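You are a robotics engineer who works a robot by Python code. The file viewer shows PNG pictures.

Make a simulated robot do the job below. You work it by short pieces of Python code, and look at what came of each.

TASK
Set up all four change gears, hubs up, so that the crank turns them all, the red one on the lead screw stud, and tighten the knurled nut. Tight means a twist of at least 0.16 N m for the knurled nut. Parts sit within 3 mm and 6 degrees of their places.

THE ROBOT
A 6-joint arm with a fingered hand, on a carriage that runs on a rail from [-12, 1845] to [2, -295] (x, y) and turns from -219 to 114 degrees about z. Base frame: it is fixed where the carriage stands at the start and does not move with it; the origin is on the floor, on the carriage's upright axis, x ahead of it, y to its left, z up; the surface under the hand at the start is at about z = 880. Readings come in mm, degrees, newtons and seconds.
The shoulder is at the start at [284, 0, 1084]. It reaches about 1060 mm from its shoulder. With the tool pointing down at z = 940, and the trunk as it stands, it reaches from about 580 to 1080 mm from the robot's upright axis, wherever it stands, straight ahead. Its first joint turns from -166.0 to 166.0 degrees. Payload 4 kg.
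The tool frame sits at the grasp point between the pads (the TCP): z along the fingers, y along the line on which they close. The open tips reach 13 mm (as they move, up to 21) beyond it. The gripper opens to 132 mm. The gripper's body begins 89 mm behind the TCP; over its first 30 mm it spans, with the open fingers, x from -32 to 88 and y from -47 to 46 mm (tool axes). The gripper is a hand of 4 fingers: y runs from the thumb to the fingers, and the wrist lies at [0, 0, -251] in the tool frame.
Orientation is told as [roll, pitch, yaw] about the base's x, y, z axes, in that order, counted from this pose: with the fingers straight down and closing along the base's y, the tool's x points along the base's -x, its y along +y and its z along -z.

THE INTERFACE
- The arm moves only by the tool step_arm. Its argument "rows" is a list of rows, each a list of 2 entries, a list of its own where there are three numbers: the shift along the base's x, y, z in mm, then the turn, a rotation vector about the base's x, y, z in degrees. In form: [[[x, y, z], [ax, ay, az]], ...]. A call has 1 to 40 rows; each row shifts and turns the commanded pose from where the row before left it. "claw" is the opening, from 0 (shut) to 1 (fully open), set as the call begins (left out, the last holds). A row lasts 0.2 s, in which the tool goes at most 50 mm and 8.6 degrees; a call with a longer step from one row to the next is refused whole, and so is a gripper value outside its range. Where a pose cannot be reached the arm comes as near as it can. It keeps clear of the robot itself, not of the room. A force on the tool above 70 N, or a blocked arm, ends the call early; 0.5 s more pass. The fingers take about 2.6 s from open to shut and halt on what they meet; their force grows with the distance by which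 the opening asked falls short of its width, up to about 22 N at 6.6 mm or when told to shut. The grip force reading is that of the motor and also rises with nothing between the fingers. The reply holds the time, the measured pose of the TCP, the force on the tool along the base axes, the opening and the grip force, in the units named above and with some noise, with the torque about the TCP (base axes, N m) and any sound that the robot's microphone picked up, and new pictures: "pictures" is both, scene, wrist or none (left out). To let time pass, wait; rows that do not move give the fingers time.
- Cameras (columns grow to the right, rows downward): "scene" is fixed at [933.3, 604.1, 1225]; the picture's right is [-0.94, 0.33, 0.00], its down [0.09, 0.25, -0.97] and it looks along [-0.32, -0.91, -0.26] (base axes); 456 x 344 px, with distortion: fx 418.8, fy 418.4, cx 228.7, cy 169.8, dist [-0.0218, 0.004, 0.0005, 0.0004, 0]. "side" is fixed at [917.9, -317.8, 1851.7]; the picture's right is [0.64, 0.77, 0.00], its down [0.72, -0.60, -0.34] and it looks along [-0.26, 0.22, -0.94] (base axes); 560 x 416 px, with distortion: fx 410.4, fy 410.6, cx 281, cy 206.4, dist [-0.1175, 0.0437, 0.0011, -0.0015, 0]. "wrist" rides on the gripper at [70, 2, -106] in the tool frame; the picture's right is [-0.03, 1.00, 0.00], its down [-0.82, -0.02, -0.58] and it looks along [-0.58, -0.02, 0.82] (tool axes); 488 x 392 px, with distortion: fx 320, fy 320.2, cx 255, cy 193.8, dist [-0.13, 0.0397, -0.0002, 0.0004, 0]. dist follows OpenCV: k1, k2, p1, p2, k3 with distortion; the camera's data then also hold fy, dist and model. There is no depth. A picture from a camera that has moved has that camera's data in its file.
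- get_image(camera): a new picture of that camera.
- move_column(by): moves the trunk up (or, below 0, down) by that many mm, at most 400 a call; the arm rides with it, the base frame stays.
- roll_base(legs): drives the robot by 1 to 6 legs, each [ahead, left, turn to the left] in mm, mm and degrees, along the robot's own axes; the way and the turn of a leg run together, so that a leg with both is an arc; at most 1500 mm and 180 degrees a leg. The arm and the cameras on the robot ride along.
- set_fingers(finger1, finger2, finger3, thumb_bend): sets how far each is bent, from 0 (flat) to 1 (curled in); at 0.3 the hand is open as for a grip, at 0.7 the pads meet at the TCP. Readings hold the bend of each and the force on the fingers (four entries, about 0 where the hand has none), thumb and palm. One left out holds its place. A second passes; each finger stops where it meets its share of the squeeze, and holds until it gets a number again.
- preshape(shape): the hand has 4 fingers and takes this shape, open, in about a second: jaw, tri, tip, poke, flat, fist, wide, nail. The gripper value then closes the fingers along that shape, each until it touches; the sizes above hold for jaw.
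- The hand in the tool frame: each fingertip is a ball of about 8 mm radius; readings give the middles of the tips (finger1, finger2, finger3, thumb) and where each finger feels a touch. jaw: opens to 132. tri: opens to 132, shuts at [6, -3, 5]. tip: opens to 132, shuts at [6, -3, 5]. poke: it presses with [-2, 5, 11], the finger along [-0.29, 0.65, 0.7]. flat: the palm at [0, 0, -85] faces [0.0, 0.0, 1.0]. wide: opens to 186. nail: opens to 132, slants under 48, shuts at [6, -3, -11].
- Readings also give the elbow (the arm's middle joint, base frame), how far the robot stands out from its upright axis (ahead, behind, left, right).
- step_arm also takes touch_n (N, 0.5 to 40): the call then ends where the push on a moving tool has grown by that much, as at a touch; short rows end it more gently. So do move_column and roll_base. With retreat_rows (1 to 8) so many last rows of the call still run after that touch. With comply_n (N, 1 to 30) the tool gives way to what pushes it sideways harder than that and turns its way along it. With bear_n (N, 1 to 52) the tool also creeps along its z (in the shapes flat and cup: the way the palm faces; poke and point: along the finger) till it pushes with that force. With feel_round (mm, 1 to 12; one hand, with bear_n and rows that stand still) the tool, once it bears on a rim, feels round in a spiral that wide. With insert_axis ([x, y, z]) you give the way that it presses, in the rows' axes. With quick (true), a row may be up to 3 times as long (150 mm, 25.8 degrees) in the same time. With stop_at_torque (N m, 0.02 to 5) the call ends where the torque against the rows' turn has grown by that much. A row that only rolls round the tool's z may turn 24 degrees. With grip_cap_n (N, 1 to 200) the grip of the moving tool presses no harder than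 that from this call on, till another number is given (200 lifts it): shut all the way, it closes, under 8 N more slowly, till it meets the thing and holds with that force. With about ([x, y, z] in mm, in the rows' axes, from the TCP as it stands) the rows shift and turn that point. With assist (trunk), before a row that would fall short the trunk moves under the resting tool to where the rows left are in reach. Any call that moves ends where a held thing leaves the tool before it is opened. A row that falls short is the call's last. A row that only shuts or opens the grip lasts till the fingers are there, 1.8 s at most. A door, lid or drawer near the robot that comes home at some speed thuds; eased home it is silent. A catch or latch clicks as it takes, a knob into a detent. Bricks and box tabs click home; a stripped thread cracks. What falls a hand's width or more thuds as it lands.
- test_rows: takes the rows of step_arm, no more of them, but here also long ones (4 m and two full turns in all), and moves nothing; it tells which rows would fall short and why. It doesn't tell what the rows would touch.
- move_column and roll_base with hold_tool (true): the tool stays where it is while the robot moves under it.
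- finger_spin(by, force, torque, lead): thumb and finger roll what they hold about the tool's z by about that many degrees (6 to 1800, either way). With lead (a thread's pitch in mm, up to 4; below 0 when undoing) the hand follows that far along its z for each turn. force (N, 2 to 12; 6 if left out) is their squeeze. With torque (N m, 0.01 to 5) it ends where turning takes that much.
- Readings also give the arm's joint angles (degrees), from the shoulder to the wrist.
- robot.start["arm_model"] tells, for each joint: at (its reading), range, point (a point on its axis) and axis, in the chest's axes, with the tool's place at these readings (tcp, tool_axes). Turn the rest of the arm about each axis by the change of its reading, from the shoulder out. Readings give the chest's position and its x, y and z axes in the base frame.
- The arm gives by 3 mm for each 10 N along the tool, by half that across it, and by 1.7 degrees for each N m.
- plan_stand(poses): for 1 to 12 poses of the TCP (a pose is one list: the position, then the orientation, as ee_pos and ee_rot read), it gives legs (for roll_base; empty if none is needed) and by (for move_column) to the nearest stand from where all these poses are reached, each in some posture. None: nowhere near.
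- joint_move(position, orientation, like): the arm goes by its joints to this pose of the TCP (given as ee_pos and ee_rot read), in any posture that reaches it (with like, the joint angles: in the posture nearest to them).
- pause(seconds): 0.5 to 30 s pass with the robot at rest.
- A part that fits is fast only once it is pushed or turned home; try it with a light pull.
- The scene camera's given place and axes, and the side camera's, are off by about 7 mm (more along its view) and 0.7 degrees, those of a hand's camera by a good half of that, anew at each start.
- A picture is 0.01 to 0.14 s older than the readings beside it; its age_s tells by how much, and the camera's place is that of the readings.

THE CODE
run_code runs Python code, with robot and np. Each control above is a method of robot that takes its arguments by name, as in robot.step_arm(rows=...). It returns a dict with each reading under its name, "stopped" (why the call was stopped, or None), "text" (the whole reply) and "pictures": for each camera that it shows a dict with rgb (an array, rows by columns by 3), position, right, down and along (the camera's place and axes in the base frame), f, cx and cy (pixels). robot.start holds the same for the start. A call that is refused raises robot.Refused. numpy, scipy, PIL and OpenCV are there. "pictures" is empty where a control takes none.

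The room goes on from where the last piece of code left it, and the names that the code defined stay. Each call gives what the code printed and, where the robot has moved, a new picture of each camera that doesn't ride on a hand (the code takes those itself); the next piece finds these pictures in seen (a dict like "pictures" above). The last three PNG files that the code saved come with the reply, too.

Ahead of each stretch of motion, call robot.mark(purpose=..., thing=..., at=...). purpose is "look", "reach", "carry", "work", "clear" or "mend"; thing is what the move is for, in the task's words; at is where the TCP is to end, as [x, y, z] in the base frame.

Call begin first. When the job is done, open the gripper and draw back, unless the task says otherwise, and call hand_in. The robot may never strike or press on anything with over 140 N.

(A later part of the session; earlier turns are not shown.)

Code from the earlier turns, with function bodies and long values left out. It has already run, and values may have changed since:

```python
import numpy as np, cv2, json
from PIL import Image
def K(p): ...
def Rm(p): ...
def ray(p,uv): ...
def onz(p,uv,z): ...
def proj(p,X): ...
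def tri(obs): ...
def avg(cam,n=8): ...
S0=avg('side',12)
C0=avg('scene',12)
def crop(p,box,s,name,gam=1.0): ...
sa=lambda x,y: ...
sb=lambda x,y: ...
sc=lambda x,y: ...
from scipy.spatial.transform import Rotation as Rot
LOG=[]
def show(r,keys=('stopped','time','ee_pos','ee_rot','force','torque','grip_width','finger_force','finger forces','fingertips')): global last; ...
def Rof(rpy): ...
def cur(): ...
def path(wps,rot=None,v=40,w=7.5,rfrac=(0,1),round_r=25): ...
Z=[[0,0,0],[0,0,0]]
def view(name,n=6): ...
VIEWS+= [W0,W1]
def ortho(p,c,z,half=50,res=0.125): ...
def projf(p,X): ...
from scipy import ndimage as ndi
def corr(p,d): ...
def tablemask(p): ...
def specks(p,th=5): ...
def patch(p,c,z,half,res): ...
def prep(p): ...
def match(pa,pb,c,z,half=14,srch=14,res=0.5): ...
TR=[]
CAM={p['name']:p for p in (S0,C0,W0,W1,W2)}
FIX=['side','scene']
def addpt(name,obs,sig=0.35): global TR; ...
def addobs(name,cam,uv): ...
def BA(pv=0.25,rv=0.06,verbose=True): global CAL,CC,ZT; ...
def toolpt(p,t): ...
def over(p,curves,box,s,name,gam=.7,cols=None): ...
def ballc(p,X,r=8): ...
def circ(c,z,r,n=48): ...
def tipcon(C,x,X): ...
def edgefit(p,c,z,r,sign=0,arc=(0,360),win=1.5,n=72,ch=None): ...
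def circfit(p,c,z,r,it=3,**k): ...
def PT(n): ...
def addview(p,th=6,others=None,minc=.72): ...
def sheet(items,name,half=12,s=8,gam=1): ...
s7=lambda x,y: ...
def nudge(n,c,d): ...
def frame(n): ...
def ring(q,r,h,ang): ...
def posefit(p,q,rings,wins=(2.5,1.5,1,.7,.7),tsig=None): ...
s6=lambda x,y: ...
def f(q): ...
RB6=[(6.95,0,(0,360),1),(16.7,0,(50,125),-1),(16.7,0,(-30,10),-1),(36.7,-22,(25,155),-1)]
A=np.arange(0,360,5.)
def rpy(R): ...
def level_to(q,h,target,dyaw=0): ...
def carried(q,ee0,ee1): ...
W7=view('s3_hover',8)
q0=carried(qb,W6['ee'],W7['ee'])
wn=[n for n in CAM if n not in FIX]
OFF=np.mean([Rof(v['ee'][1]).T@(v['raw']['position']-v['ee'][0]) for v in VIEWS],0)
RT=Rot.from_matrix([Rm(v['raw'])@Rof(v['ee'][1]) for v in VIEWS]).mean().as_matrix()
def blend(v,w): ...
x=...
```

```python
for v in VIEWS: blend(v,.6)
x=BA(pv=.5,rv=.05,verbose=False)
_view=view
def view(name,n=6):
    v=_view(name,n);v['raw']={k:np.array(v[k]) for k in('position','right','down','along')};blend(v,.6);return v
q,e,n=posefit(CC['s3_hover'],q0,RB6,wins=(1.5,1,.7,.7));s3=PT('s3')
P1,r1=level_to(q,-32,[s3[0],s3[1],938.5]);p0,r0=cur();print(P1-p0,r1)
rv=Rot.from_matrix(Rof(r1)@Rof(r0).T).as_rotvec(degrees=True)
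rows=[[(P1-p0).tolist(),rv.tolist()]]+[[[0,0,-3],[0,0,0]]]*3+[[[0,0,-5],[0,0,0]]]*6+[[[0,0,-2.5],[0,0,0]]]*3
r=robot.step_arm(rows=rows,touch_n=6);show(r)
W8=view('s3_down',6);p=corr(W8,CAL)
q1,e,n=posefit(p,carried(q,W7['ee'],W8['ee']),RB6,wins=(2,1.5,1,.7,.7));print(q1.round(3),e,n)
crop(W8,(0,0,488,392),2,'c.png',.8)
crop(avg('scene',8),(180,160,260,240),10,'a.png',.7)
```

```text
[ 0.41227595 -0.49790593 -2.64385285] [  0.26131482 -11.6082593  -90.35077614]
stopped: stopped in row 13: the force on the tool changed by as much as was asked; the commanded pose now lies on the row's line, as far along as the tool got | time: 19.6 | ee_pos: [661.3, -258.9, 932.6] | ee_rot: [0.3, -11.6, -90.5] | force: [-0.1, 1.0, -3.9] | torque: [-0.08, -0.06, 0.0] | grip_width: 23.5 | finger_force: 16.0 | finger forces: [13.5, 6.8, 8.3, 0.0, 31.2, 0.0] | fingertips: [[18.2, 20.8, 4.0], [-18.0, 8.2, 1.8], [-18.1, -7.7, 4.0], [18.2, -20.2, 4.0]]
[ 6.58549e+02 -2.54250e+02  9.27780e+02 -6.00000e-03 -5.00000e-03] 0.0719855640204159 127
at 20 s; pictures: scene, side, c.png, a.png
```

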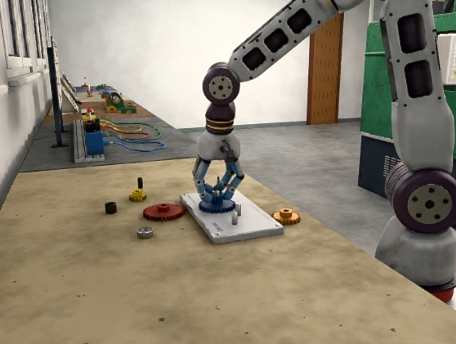

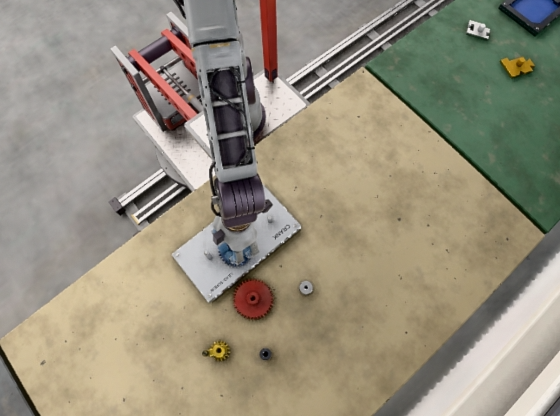

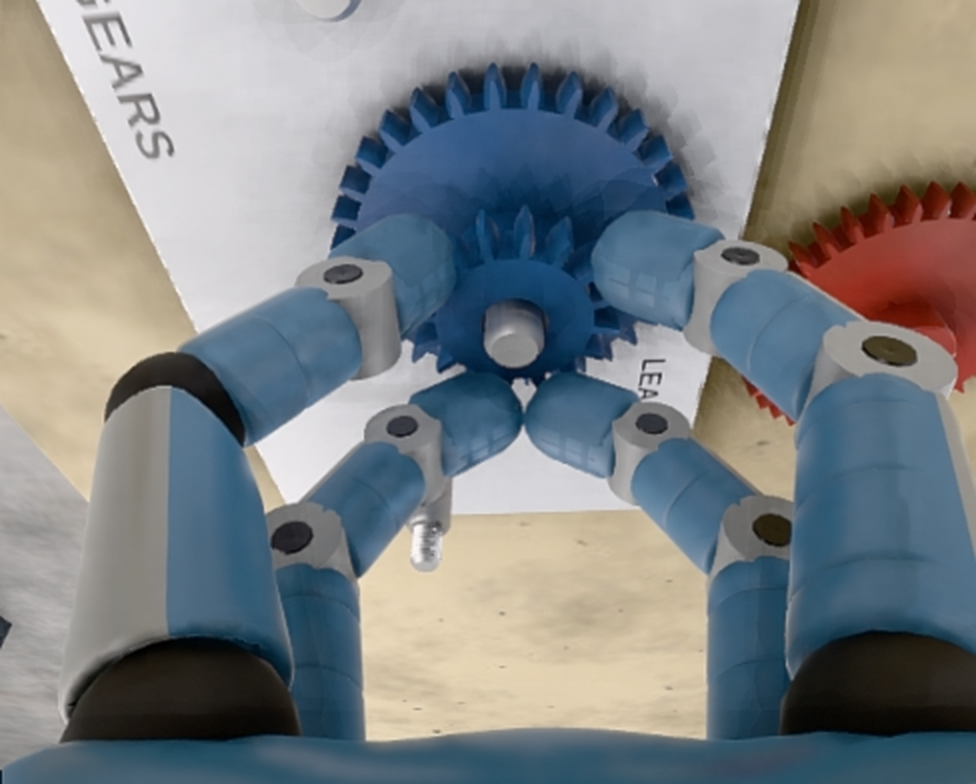

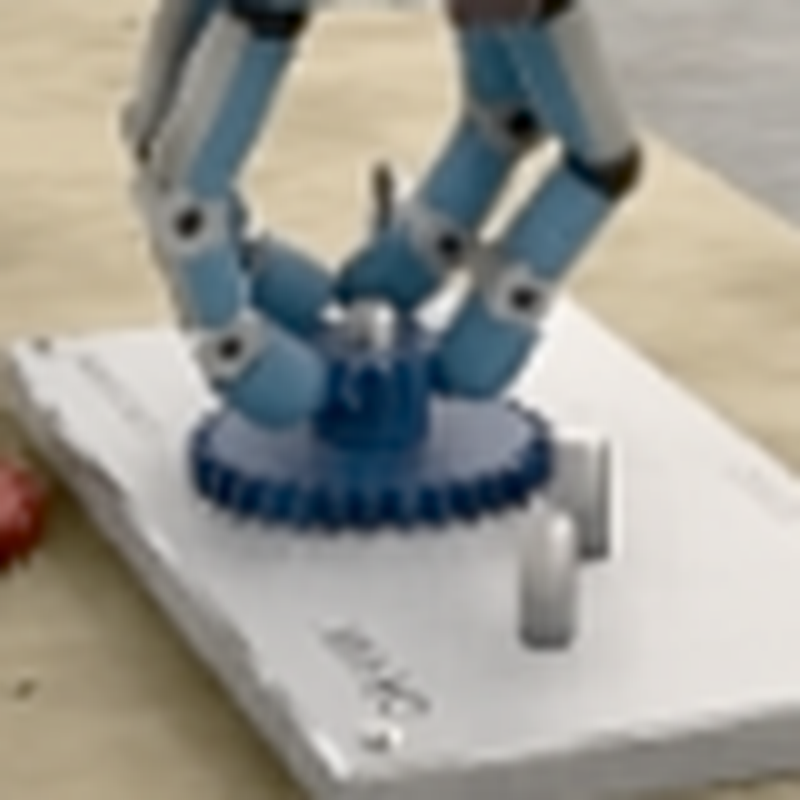

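```python
addview(W8);addobs('s3','s3_down',sc(513,348));addobs('s4','s3_down',sc(425,563))
x=BA(pv=.5,rv=.05,verbose=False);print(CAL.round(2),ZT,{k:PT(k).round(1) for k in('s1','s2','s3','s4','orange','red')})
p=CC['s3_app'];o=PT('orange')
print(circfit(p,o,o[2],6.9,sign=1),circfit(p,o,o[2],13,win=2))
for h in (10,12,14): print(h,circfit(p,o,o[2]-h,26.6,arc=(-20,120),ch=(1,1,1)))
over(p,[circ(o,o[2],6.9),circ(o,o[2],14),circ(o,o[2]-12,14),circ(o,o[2]-12,26.6)],(25,70,135,175),8,'a.png',1.3)
p=CC['s3_hover'];o=PT('red');print(circfit(p,o,o[2],6.9,sign=1),circfit(p,o,o[2],13,win=2))
over(p,[circ(o,o[2],6.9),circ(o,o[2],14),circ(o,o[2]-12,14),circ(o,o[2]-12,41.6)],(355,50,488,170),7,'b.png',.7)
def tcp_for(c,yaw,pair,z):
    return np.r_[np.array(c[:2])-(Rof([0,0,yaw])@np.array([18.*pair,0,0]))[:2],z]
for yaw,pair in((-5,-1),(-45,-1),(-90,-1),(-90,1),(-120,1)):
    T=tcp_for(PT('orange'),yaw,pair,903);rows=path([cur()[0]+[0,0,50],T+[0,0,60],T],[0,0,yaw])
    print(yaw,pair,T.round(),robot.test_rows(rows=rows)['text'].split('\n')[0])
```

```text
s3_down 18 tracks
[-4.36  1.5  -5.56  0.21 -0.21  0.04] 880.7442463152765 {'s1': array([ 655.9, -146. ,  922.8]), 's2': array([ 631.2, -189.7,  923. ]), 's3': array([ 658.2, -253.9,  936.2]), 's4': array([ 633.9, -313.5,  951.6]), 'orange': array([ 527.9, -164.6,  902.3]), 'red': array([ 774.1, -294.1,  902.8])}
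(array([ 527.65840363, -165.24799703,  902.27959709]), np.float64(6.699813970515509), np.float64(0.07402873438032964)) (array([ 527.41712332, -164.73563393,  902.27959709]), np.float64(13.582351203995591), np.float64(0.2239155453163626))
10 (array([ 528.8756897 , -164.51062065,  892.27959709]), np.float64(26.575164954231003), np.float64(0.07832488643172653))
12 (array([ 527.62224059, -165.33597614,  890.27959709]), np.float64(26.840629195088088), np.float64(0.0860283762599181))
14 (array([ 526.36500116, -166.18250011,  888.27959709]), np.float64(27.10629756079339), np.float64(0.09009039129403007))
(array([ 773.60982555, -294.2418667 ,  902.81646515]), np.float64(6.08474168969124), np.float64(0.1128583728652659)) (array([ 773.62894919, -294.12900363,  902.81646515]), np.float64(13.87805274796413), np.float64(0.11984017500235034))
-5 -1 [ 510. -163.  903.] every row is in reach
-45 -1 [ 515. -152.  903.] every row is in reach
-90 -1 [ 528. -147.  903.] every row is in reach
-90 1 [ 528. -183.  903.] every row is in reach
-120 1 [ 519. -180.  903.] every row is in reach
at 20 s; pictures: scene, side, a.png, b.png
```

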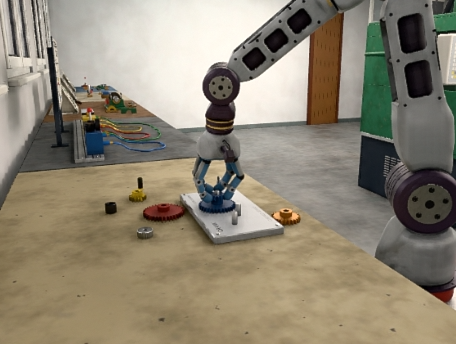

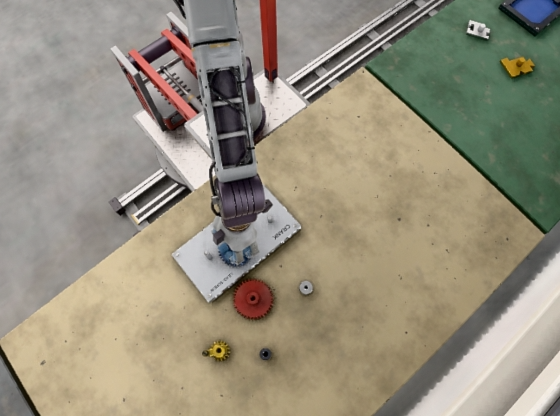

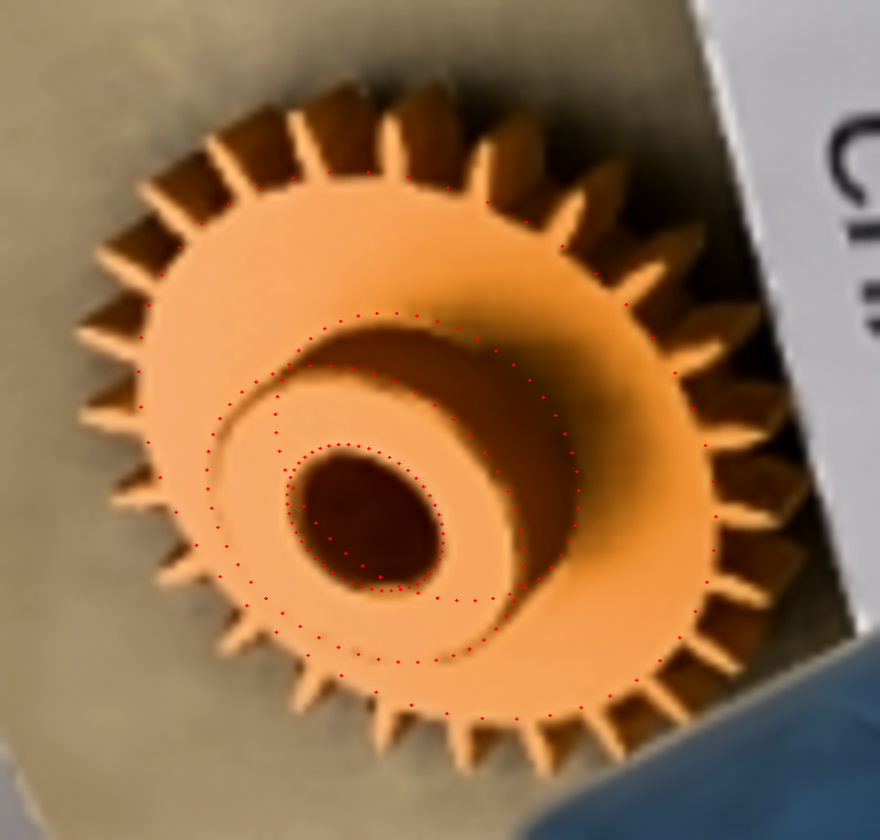

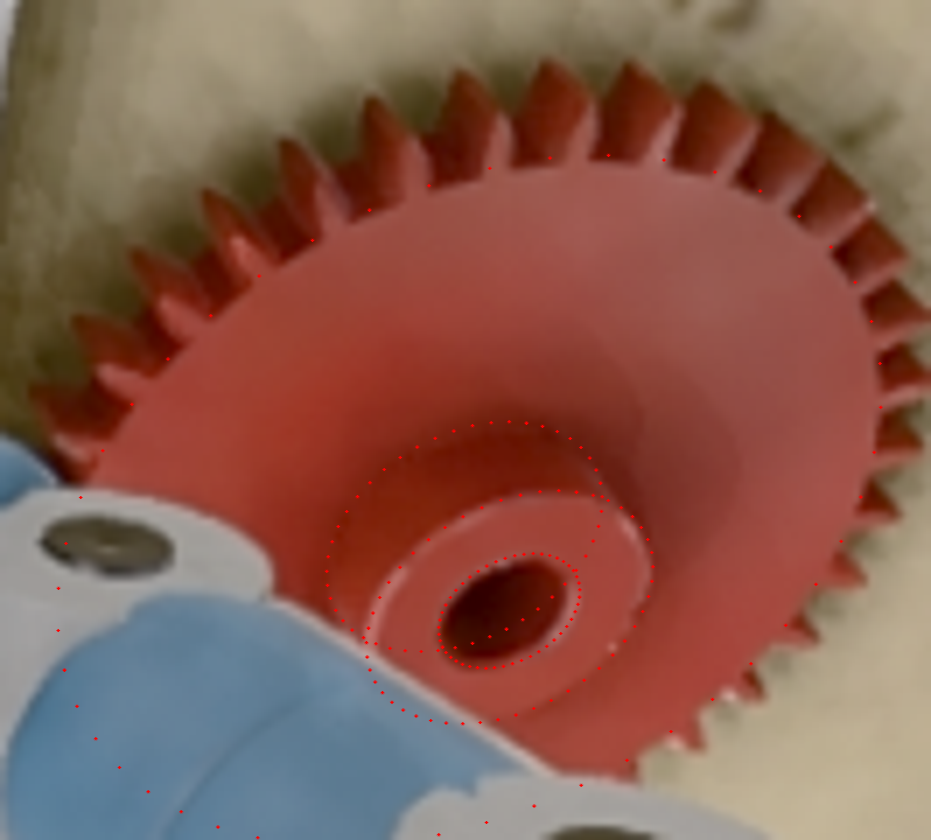

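```python
robot.mark(purpose='clear',thing='blue change gear',at=[661,-256,980])
r=robot.step_arm(rows=[Z],claw=0.37);show(r)
o=np.array([527.6,-165.1,902.5])
T=tcp_for(o,-30,-1,903.5)
robot.mark(purpose='reach',thing='orange change gear',at=T.tolist())
r=robot.step_arm(rows=path([cur()[0]+[0,3,55],T+[25,-15,75],T+[0,0,35]],[0,0,-30],rfrac=(.15,.95),v=32));show(r)
W9=view('or_hover',8);addview(W9);p=CC['or_hover']
print(circfit(p,o,o[2],6.9,sign=1),circfit(p,o,o[2],14),circfit(p,o,o[2]-12,26.7,arc=(60,240)))
crop(W9,(0,0,488,392),2,'c.png',.9)
C4=avg('scene',12);crop(C4,(180,160,260,240),10,'a.png',.7)
```

```text
stopped: None | time: 21.4 | ee_pos: [661.3, -258.9, 932.6] | ee_rot: [0.3, -11.5, -90.5] | force: [-0.1, -0.2, -0.4] | torque: [0.03, -0.02, 0.0] | grip_width: 49.0 | finger_force: 0.0 | finger forces: [0.1, 0.0, 0.0, 0.0, 0.0, 0.0] | fingertips: [[17.3, 32.9, 5.2], [-18.5, 32.0, 4.5], [-17.8, -33.1, 5.3], [18.8, -31.8, 5.3]]
stopped: None | time: 24.1 | ee_pos: [510.7, -155.2, 939.4] | ee_rot: [0.2, -0.1, -29.8] | force: [-0.1, 0.4, 0.2] | torque: [0.01, -0.01, 0.02] | grip_width: 48.4 | finger_force: 0.1 | finger forces: [0.0, 0.0, 0.1, 0.0, 0.1, 0.0] | fingertips: [[17.3, 32.9, 5.2], [-18.5, 32.0, 4.5], [-17.8, -33.1, 5.3], [18.8, -31.8, 5.3]]
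or_hover 0 tracks
(array([ 527.46233625, -165.49719692,  902.5       ]), np.float64(6.334697821611625), np.float64(0.07839932337634092)) (array([ 527.47937874, -165.41592186,  902.5       ]), np.float64(13.754365138655963), np.float64(0.10796754696126865)) (array([ 528.23635162, -165.83010198,  890.5       ]), np.float64(26.830797894195157), np.float64(0.07334940971755799))
at 24 s; pictures: scene, side, c.png, a.png
```

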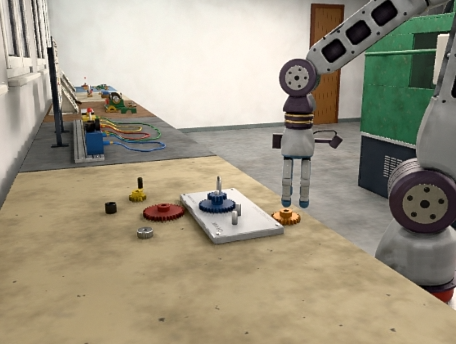

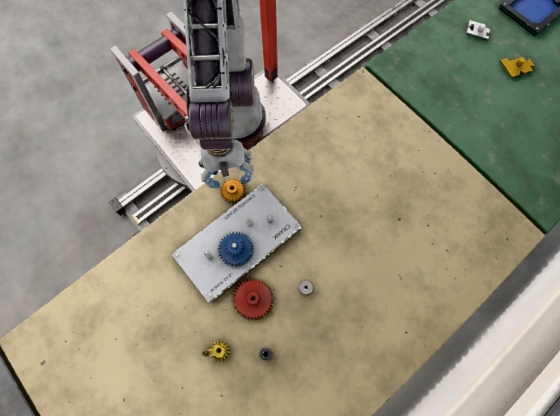

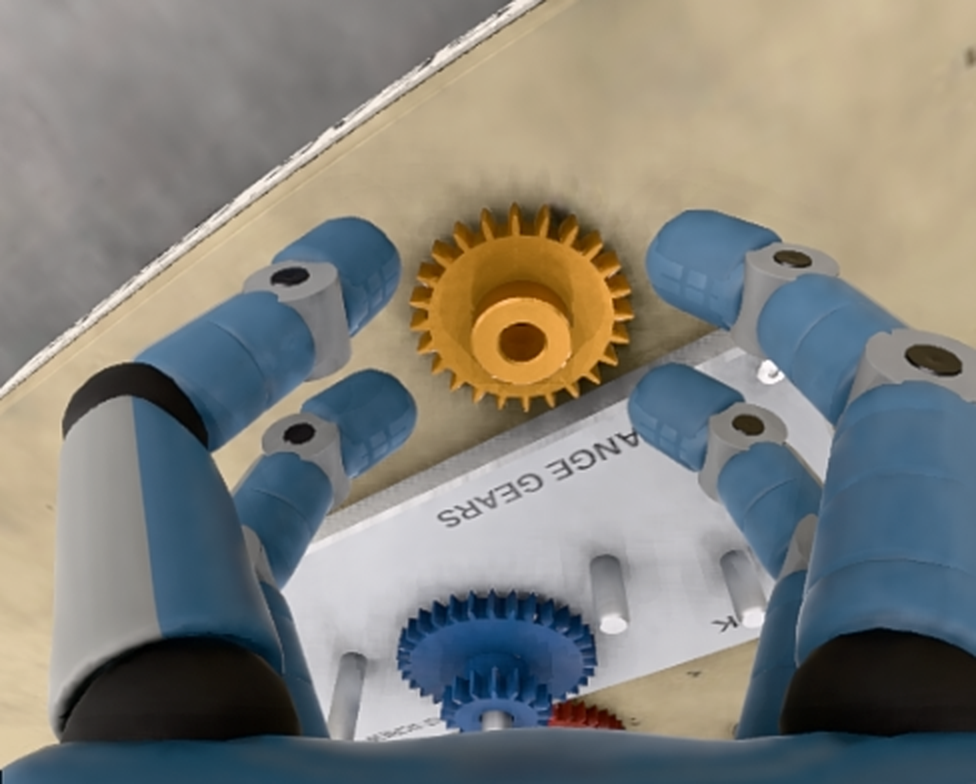

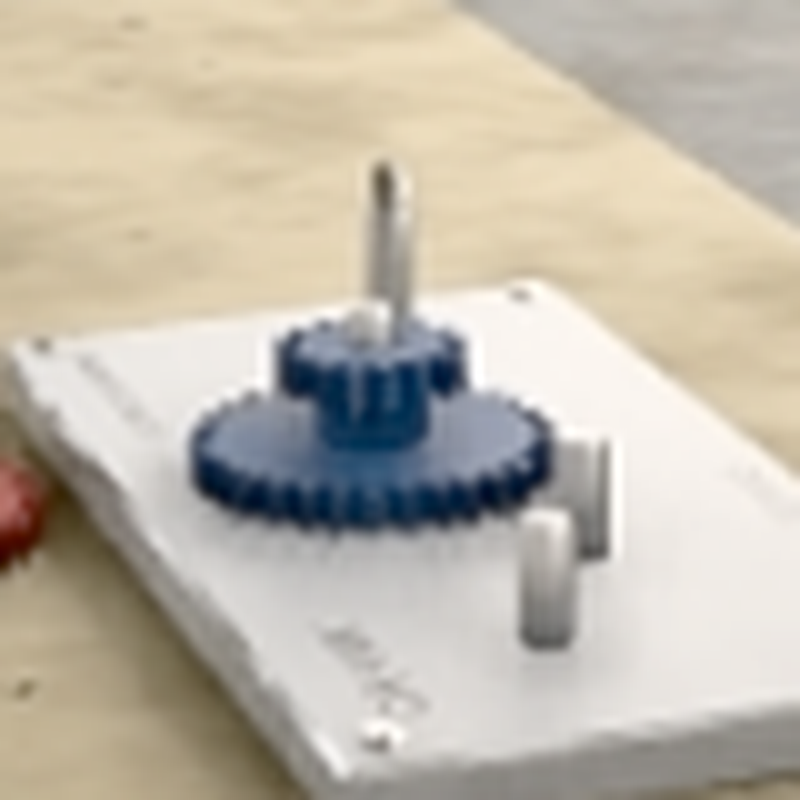

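```python
addobs('s2','or_hover',sc(613,625));addobs('s1','or_hover',sc(753,618));addobs('orange','or_hover',projf(p,circfit(p,o,o[2],14)[0])[0]);addobs('sc2','or_hover',sc(772,373))
x=BA(pv=.5,rv=.05,verbose=False);print(CAL.round(2),ZT,{k:PT(k).round(1) for k in('s1','s2','s3','s4','orange','red')})
sheet([(c,uv) for t in TR if t.get('name') in('s1','s2','s3','s4','sc2') for c,uv in t['obs'].items() if c in('or_hover','s3_down')],'a.png')
p=CC['or_hover'];oc=circfit(p,o,PT('orange')[2],14)[0];print(oc)
def tcp_est(p):
    "TCP as the (corrected) camera has it"
    R=Rof(p['ee'][1]);q=corr(dict(p,position=p['ee'][0]+R@OFF,right=(RT@R.T)[0],down=(RT@R.T)[1],along=(RT@R.T)[2]),CAL);return p['ee'][0]+p['position']-q['position']
dlt=cur()[0]-tcp_est(p);print(dlt)
T=tcp_for(oc,-30,-1,903.5)+dlt*[1,1,0];print(T)
p0,r0=cur();rv=Rot.from_matrix(Rof([0,0,-30])@Rof(r0).T).as_rotvec(degrees=True)
d=T-p0
rows=[[[d[0]/2,d[1]/2,-10],(rv/2).tolist()]]*2+[[[0,0,-9],[0,0,0]]]
r=robot.step_arm(rows=rows,claw=0.31);show(r)
W10=view('or_low',4);p=corr(W10,CAL);print(circfit(p,o,902.5,14),tcp_est(p))
crop(W10,(0,0,488,392),2,'c.png',.9)
```

```text
[-4.25  1.47 -5.7   0.21 -0.25  0.09] 880.7830769939599 {'s1': array([ 656.1, -146.3,  922.6]), 's2': array([ 631.4, -189.5,  923. ]), 's3': array([ 658.5, -253.8,  936.2]), 's4': array([ 634.2, -313.5,  951.7]), 'orange': array([ 527.8, -164.9,  902. ]), 'red': array([ 774.4, -294. ,  902.8])}
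[ 527.71546472 -164.82380041  901.96458841]
[-0.0186316  -0.70840742  0.31342327]
[ 512.10837585 -156.53220783  903.5       ]
stopped: None | time: 25.1 | ee_pos: [512.2, -156.9, 908.9] | ee_rot: [0.2, -0.1, -29.9] | force: [0.0, 0.1, -0.6] | torque: [0.03, 0.02, -0.02] | grip_width: 41.4 | finger_force: 0.1 | finger forces: [0.1, 0.0, 0.0, 0.0, 0.1, 0.0] | fingertips: [[18.5, 28.4, 5.1], [-18.3, 29.5, 5.3], [-18.0, -28.7, 4.9], [19.4, -27.5, 5.2]]
(array([ 527.10280471, -165.01299861,  902.5       ]), np.float64(13.78231767170309), np.float64(0.2021828178645988)) [ 511.92035526 -156.68180634  908.98069698]
at 25 s; pictures: scene, side, a.png, c.png
```

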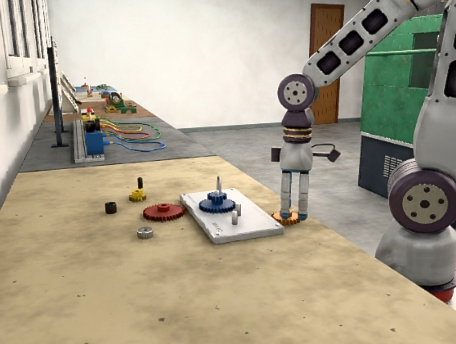

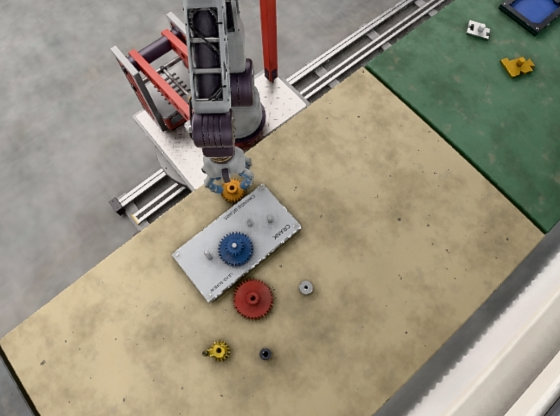

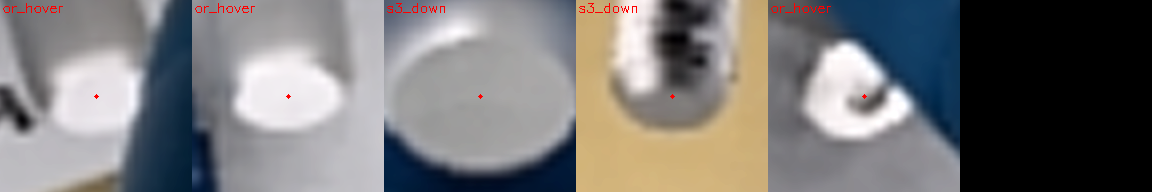

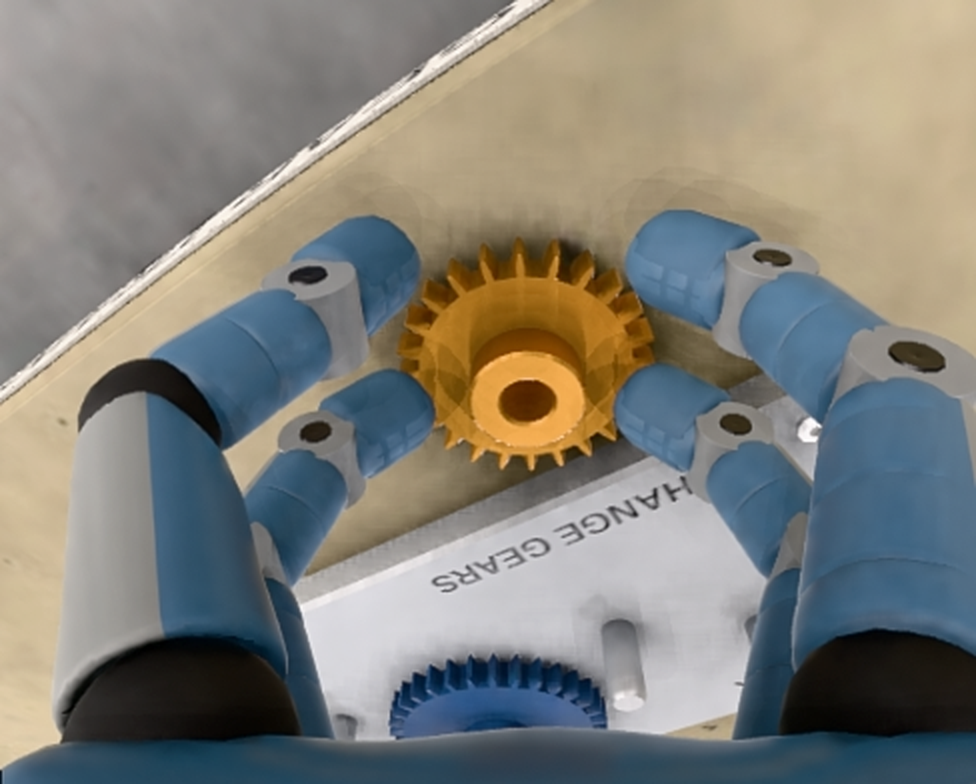

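```python
r=robot.step_arm(rows=[[[0,0,-2],[0,0,0]]]*2+[[[0,0,-1.2],[0,0,0]]]*4,claw=0.26,touch_n=3);show(r);print(r.get('touch'))
```

```text
stopped: stopped in row 5: the force on the tool changed by as much as was asked; the commanded pose now lies on the row's line, as far along as the tool got | time: 26.6 | ee_pos: [513.4, -157.0, 904.5] | ee_rot: [0.2, -0.1, -29.9] | force: [-0.8, 0.8, 0.5] | torque: [0.02, 0.01, -0.02] | grip_width: 34.6 | finger_force: 0.0 | finger forces: [0.0, 0.2, 0.1, 0.1, 0.1, 0.0] | fingertips: [[17.9, 25.2, 5.0], [-17.8, 25.1, 5.4], [-18.8, -24.8, 5.3], [19.7, -25.2, 5.1]]
None
at 27 s; pictures: scene, side
```

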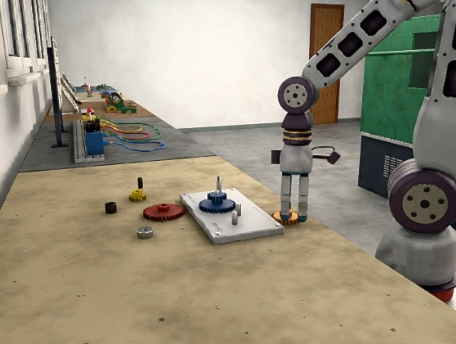

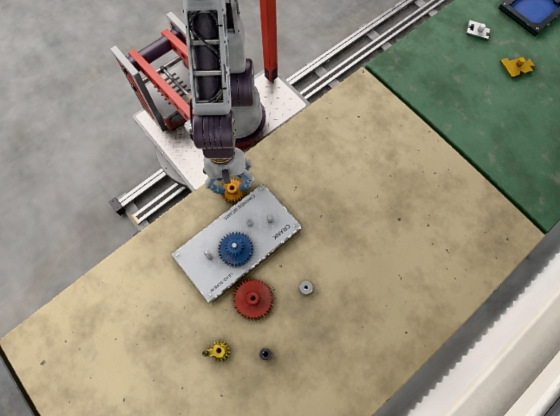

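```python
r=robot.step_arm(rows=[Z],claw=0.13);show(r);print(r.get('touch'))
W11=view('or_grip',6);p=corr(W11,CAL);print(circfit(p,o,902.5,14),tcp_est(p))
crop(W11,(130,80,400,300),4,'c.png',.9)
```

```text
stopped: None | time: 28.4 | ee_pos: [513.5, -156.9, 904.2] | ee_rot: [0.2, -0.1, -29.9] | force: [0.0, 0.6, -1.1] | torque: [-0.01, 0.04, 0.02] | grip_width: 19.8 | finger_force: 11.3 | finger forces: [0.1, 10.2, 9.8, 0.1, 0.0, 0.0] | fingertips: [[17.5, 4.4, 0.9], [-18.4, 19.1, 5.2], [-18.2, -19.4, 4.0], [18.6, -9.8, 3.0]]
[None, [-19.0, 14.3, 5.1], [-17.6, -12.2, 4.2], None]
(array([ 528.04910908, -165.79836312,  902.5       ]), np.float64(13.6971753463504), np.float64(0.23229654361989027)) [ 513.10236936 -156.59834946  904.12378189]
at 28 s; pictures: scene, side, c.png
```

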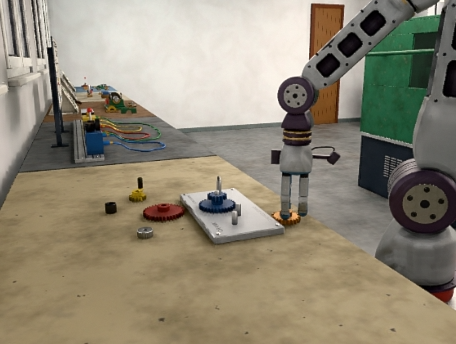

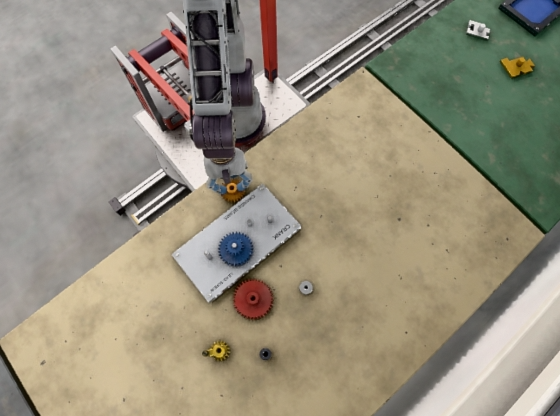

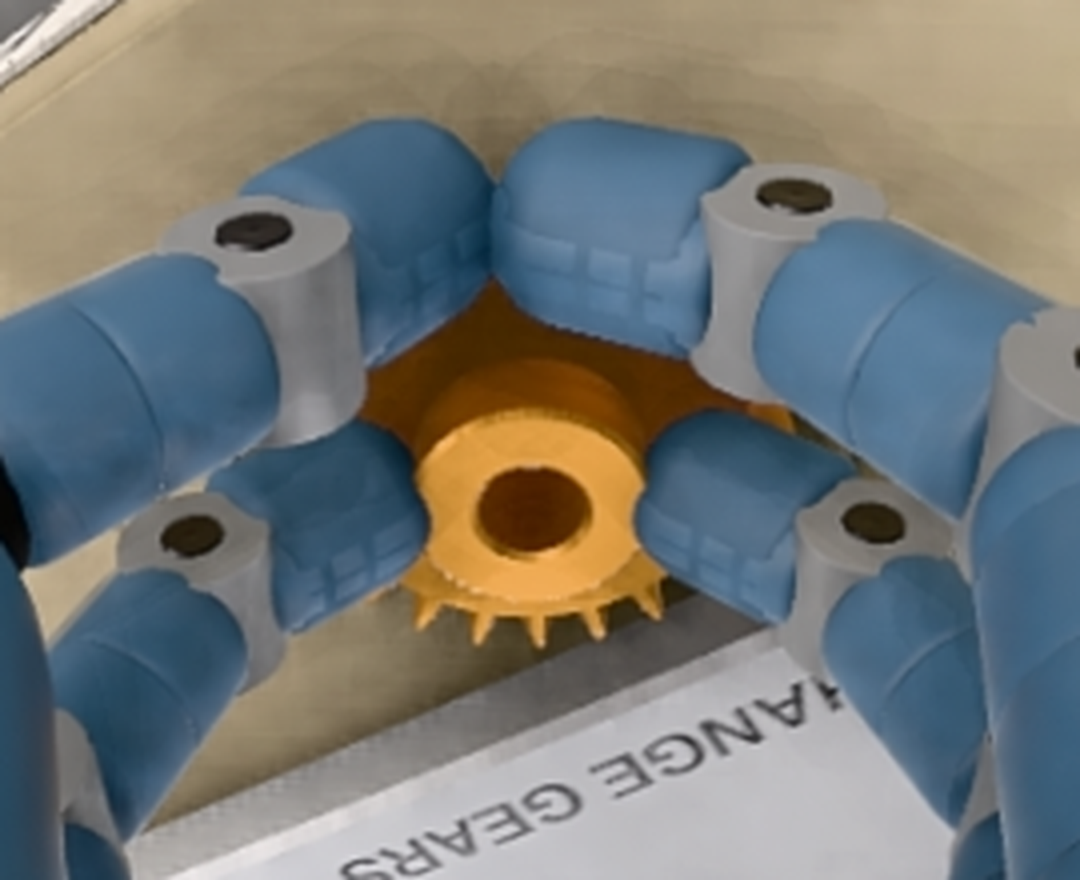

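```python
def phase(p,q,r,h,N,arc,ch,rw=1.0):
    a=np.arange(arc[0],arc[1],.25);g=p['rgb'].astype(np.float32)@np.array(ch,np.float32);v=0
    for rr in np.linspace(r-rw,r+rw,5):
        uv=projf(p,ring(np.array(q,float),rr,h,a));v=v+ndi.map_coordinates(g,[uv[:,1],uv[:,0]],order=1,mode='nearest')
    v=v-ndi.uniform_filter1d(v,int(round(360/N/.25)));z=(v*np.hanning(len(v))**.5*np.exp(1j*N*np.radians(a))).sum()
    return np.degrees(np.angle(z))/N%(360/N),abs(z)/np.abs(v).sum()
def teeth(q,N,ph,r0,r1,h): return [ring(np.array(q,float),np.linspace(r0,r1,5),h,np.full(5,ph+i*360/N)) for i in range(N)]
def polar(p,q,h,r0,r1,arc,ph,N,s=8,gam=.7):
    a=np.arange(arc[0],arc[1],1/s);rr=np.arange(r1,r0,-1/12)
    AA,RR=np.meshgrid(a,rr);uv=projf(p,ring(np.array(q,float),RR.ravel(),h,AA.ravel())).astype(np.float32).reshape(*AA.shape,2)
    im=(255*(cv2.remap(p['rgb'],uv[...,0],uv[...,1],cv2.INTER_CUBIC)/255.)**gam).astype(np.uint8)
    for t in ph+360/N*np.arange(-2*N,2*N):
        j=int(round((t-arc[0])*s))
        if 0<=j<im.shape[1]: im[::6,j]=(255,0,255)
    return im
def stack(ims,name):
    w=max(i.shape[1] for i in ims);Image.fromarray(np.vstack([np.pad(i,((0,4),(0,w-i.shape[1]),(0,0))) for i in ims])).save(name)
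s2,s3=PT('s2'),PT('s3');ims=[]
qB=np.r_[s3[:2],927.6,0,0]
for nm,pp,arc in(('s3_down',CC['s3_down'],(40,140)),('or_hover',CC['or_hover'],(105,205)),('or_low',corr(W10,CAL),(105,205))):
    c=circfit(pp,qB,905.6,36.7,arc=arc)[0];qq=np.r_[c[:2],927.6,0,0]
    ph=phase(pp,qB,38.5,-22,32,arc,(1,1,1));print(nm,c,ph);ims.append(polar(pp,qB,-22,32,46,arc,ph[0],32))
p=corr(W11,CAL);qo=np.r_[528.05,-165.8,902.5,0,0]
ph=phase(p,qo,29,-12,24,(-65,5),(1,0,-1));print('orange',ph);ims.append(polar(p,qo,-12,22,36,(-80,20),ph[0],24,gam=1))
p=corr(W10,CAL);q10=np.r_[527.1,-165,902.5,0,0]
ph=phase(p,q10,29,-12,24,(100,200),(1,1,1));print('orange before',ph,phase(p,q10,29,-12,24,(-65,5),(1,0,-1)));ims.append(polar(p,q10,-12,22,36,(100,200),ph[0],24,gam=1))
stack(ims,'a.png')
```

```text
s3_down [ 658.76973587 -255.18157151  905.6       ] (np.float64(3.8224206730387866), np.float64(0.4708220418701593))
or_hover [ 658.71513041 -254.64899007  905.6       ] (np.float64(5.408716971217916), np.float64(0.4957213970951275))
or_low [ 659.56047807 -255.22640994  905.6       ] (np.float64(5.896362237871861), np.float64(0.4800367479243305))
orange (np.float64(2.353585047065656), np.float64(0.4848978686174881))
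orange before (np.float64(2.514072287970049), np.float64(0.4662324013559159)) (np.float64(2.276784557159897), np.float64(0.4838389081237858))
at 28 s; pictures: a.png
```

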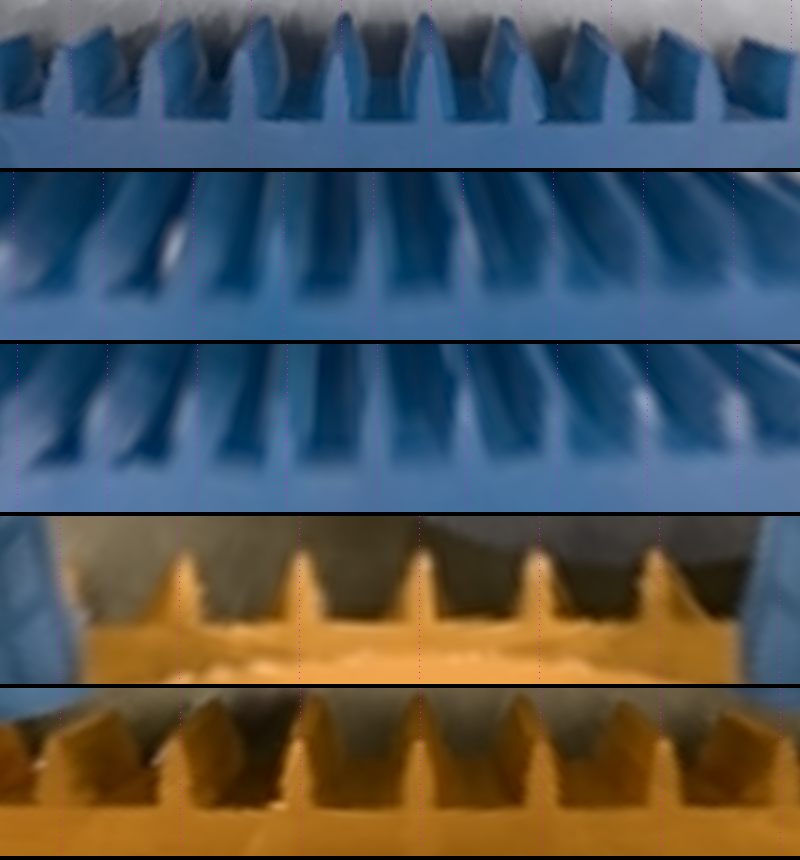

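```python
P1,r1=level_to(qo,-22,[s2[0],s2[1],929],dyaw=22.5);P1=P1+dlt*[1,1,0]*.5;print(P1,r1)
robot.mark(purpose='carry',thing='orange change gear',at=(P1-[0,0,33]).tolist())
p0=cur()[0]
r=robot.step_arm(rows=path([p0+[0,0,58],P1+[-12,3,10],P1],r1,v=20,rfrac=(.25,.9),round_r=22));show(r);print(r.get('touch'))
W12=view('s2_hover',8);p=corr(W12,CAL)
q0=carried(qo,W11['ee'],W12['ee']);print(q0)
RO=[(6.4,0,(0,360),1),(13.8,0,(130,220),-1),(26.7,-12,(-40,25),0)]
over(p,[ring(q0,6.4,0,A),ring(q0,13.8,0,A),ring(q0,26.7,-12,A)],(200,140,330,260),8,'b.png',.9)
crop(W12,(0,0,488,392),2,'c.png',.9)
C5=avg('scene',12);pc=dict(CC['scene']);pc['rgb']=C5['rgb']
over(pc,[ring(q0,30,-12,A),ring(q0,30,-22,A),circ(s2,895.6,6)],(195,160,275,240),12,'a.png',.7)
```

```text
[ 614.56337438 -187.23401225  952.7       ] [ 0.2 -0.1 -7.4]
stopped: None | time: 30.9 | ee_pos: [613.6, -188.0, 953.2] | ee_rot: [-0.3, 0.1, -7.5] | force: [0.0, 0.1, -0.2] | torque: [-0.02, 0.01, -0.03] | grip_width: 17.1 | finger_force: 0.0 | finger forces: [0.1, 0.1, 0.0, 0.1, 0.0, 0.0] | fingertips: [[17.4, 16.4, 5.0], [-17.8, 16.7, 4.8], [-17.8, -17.7, 5.8], [19.0, -16.3, 4.9]]
None
[ 6.30435724e+02 -1.90698047e+02  9.51444596e+02  4.59996541e-03
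  8.19661487e-03]
at 31 s; pictures: scene, side, b.png, c.png, a.png
```

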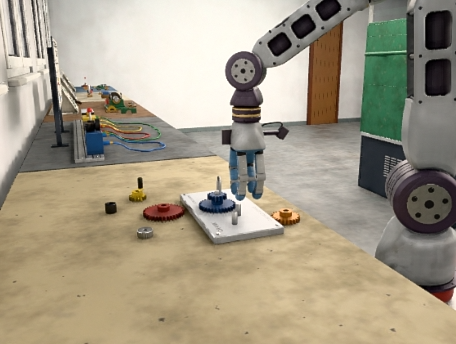

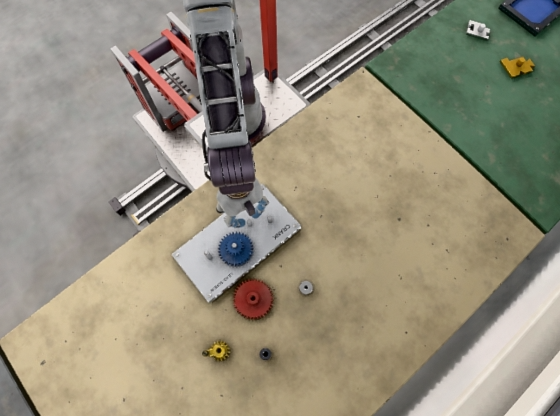

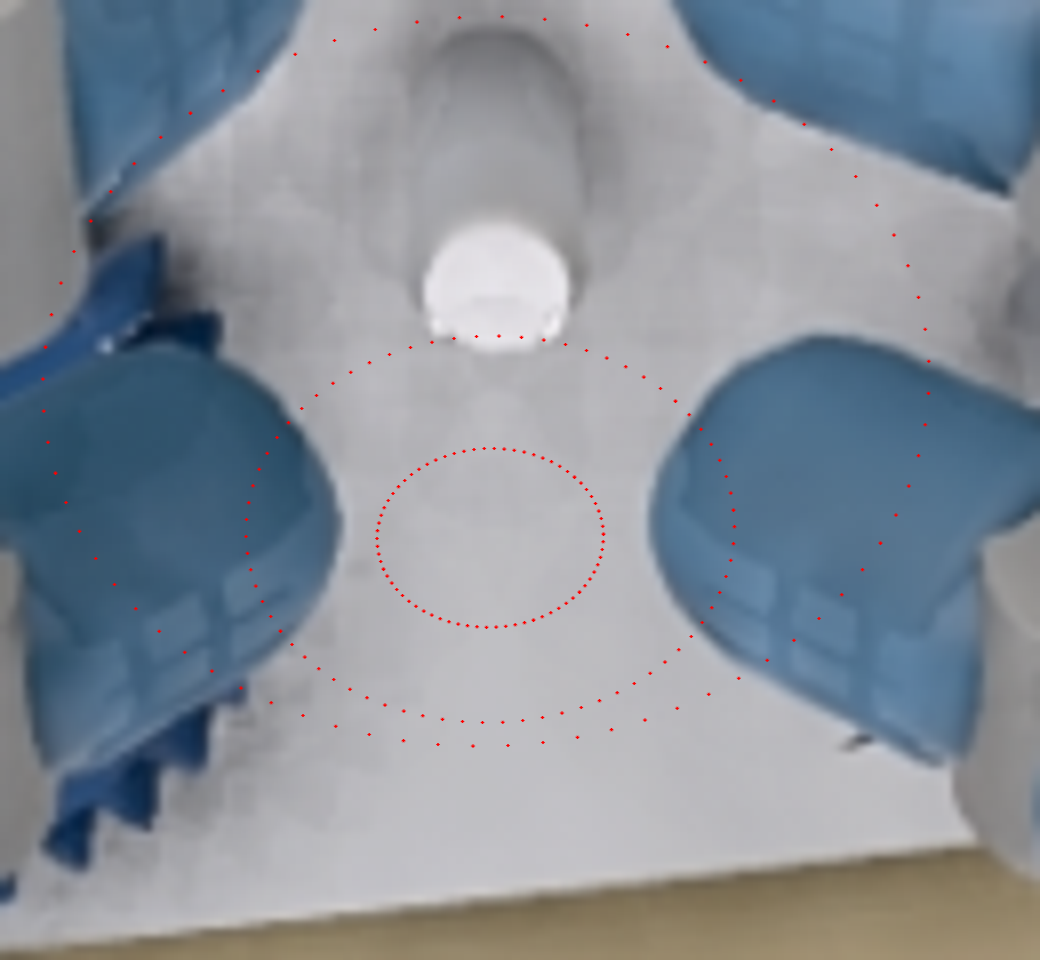

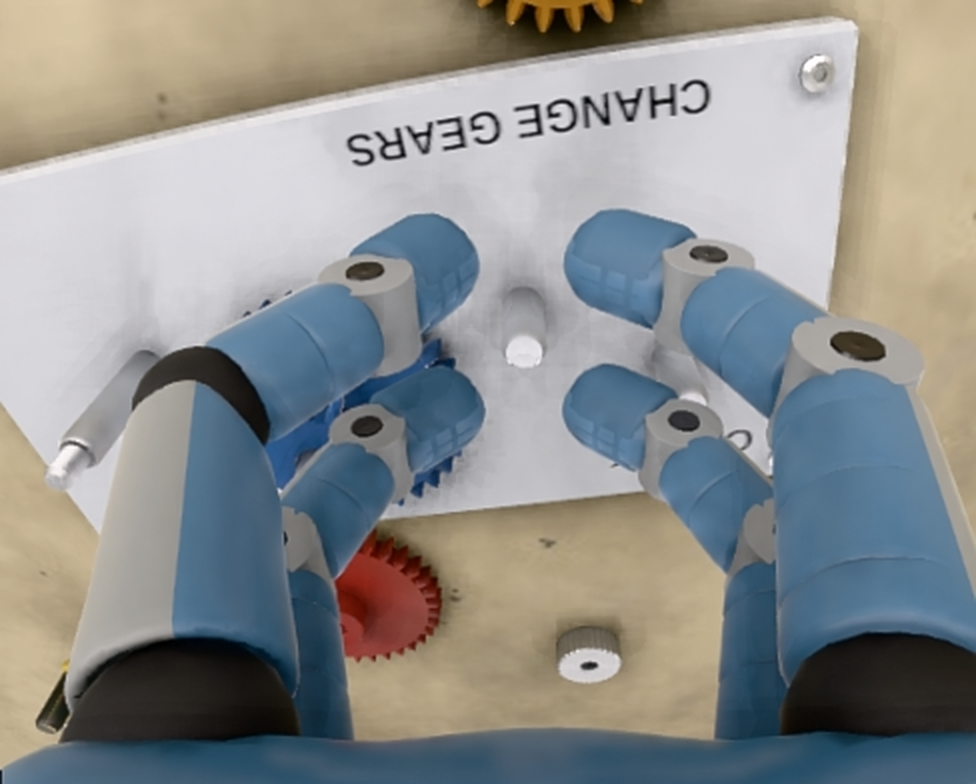

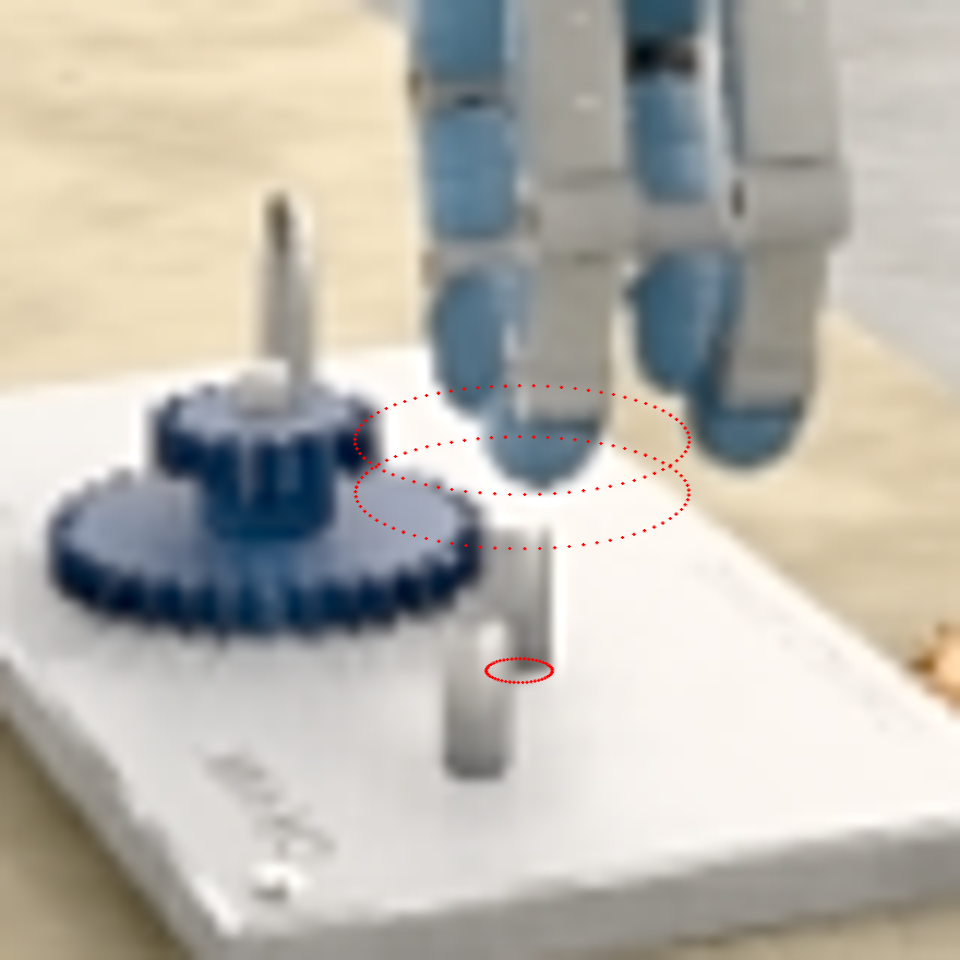

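```python
print(LOG[-2]['text']);print('-----');print(LOG[-1]['text'])
addview(W12);addobs('s2','s2_hover',(200+(497+.5)/8-.5,140+(292+.5)/8-.5));addobs('sc2','s2_hover',sc(819,72));addobs('nut','s2_hover',sc(589,665));addobs('s4','s2_hover',sc(58,478))
x=BA(pv=.5,rv=.05,verbose=False);print(CAL.round(2),ZT,{k:PT(k).round(1) for k in('s1','s2','s3','s4','orange','red','nut')})
S2=avg('side',10)
a=np.hstack([cv2.resize(v['rgb'][y0:y0+40,x0:x0+50],None,fx=10,fy=10,interpolation=cv2.INTER_CUBIC) for v,x0,y0 in((C0,260,195),(C5,260,195))])
b=np.hstack([cv2.resize(v['rgb'][y0:y0+40,x0:x0+50],None,fx=10,fy=10,interpolation=cv2.INTER_CUBIC) for v,x0,y0 in((S0,207,170),(S2,207,170))])
stack([a,b],'a.png')
crop(W12,(220,0,340,40),8,'b.png')
```

```text
time: 28.4
ee_pos: [513.5, -156.9, 904.2]
ee_rot: [0.2, -0.1, -29.9]
force: [0.0, 0.6, -1.1]
mean force: [0.22, 0.29, -0.35]
torque: [-0.01, 0.04, 0.02]
grip_width: 19.8
finger_force: 11.3
shape: tri
bend: [0.73, 0.64, 0.64, 0.66]
finger forces: [0.1, 10.2, 9.8, 0.1, 0.0, 0.0]
fingertips: [[17.5, 4.4, 0.9], [-18.4, 19.1, 5.2], [-18.2, -19.4, 4.0], [18.6, -9.8, 3.0]]
touch: [-, [-19.0, 14.3, 5.1], [-17.6, -12.2, 4.2], -]
joint angles: [38.7, -11.6, 0.0, 145.9, 0.3, 45.6, -99.0]
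elbow: [280.0, 29.7, 1390.7]
joints allow a turn about the tool's z of: [270.0, -70.0]
trunk travel left (down, up): [-280.0, 348.0]
robot x, y, heading: [2.3, 1.6, -0.2]
stands out: [575.0, 300.0, 2075.0, 526.0]
chest position: [315.3, -0.0, 966.1]
chest axes: [[1.0, 0.0, 0.0], [0.0, 1.0, 0.0], [0.0, 0.0, 1.0]]
-----
time: 30.9
ee_pos: [613.6, -188.0, 953.2]
ee_rot: [-0.3, 0.1, -7.5]
force: [0.0, 0.1, -0.2]
torque: [-0.02, 0.01, -0.03]
grip_width: 17.1
finger_force: 0.0
shape: tri
bend: [0.65, 0.65, 0.64, 0.65]
finger forces: [0.1, 0.1, 0.0, 0.1, 0.0, 0.0]
fingertips: [[17.4, 16.4, 5.0], [-17.8, 16.7, 4.8], [-17.8, -17.7, 5.8], [19.0, -16.3, 4.9]]
joint angles: [31.9, -2.2, 0.0, 127.9, -0.4, 54.3, -114.3]
elbow: [334.2, -12.4, 1391.5]
joints allow a turn about the tool's z of: [280.0, -50.0]
trunk travel left (down, up): [-280.0, 348.0]
robot x, y, heading: [2.3, 1.6, -0.2]
stands out: [676.0, 300.0, 2075.0, 526.0]
chest position: [315.3, -0.0, 966.1]
chest axes: [[1.0, 0.0, 0.0], [0.0, 1.0, 0.0], [0.0, 0.0, 1.0]]
s2_hover 3 tracks
[-4.23  1.51 -5.69  0.2  -0.25  0.1 ] 880.7113816308781 {'s1': array([ 656.1, -146.3,  922.6]), 's2': array([ 631.8, -189.6,  923. ]), 's3': array([ 658.5, -254. ,  936.1]), 's4': array([ 634.1, -314. ,  951.3]), 'orange': array([ 527.8, -165. ,  902. ]), 'red': array([ 774.5, -294.1,  902.8]), 'nut': array([ 833.6, -184.7,  894.5])}
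at 31 s; pictures: a.png, b.png
```

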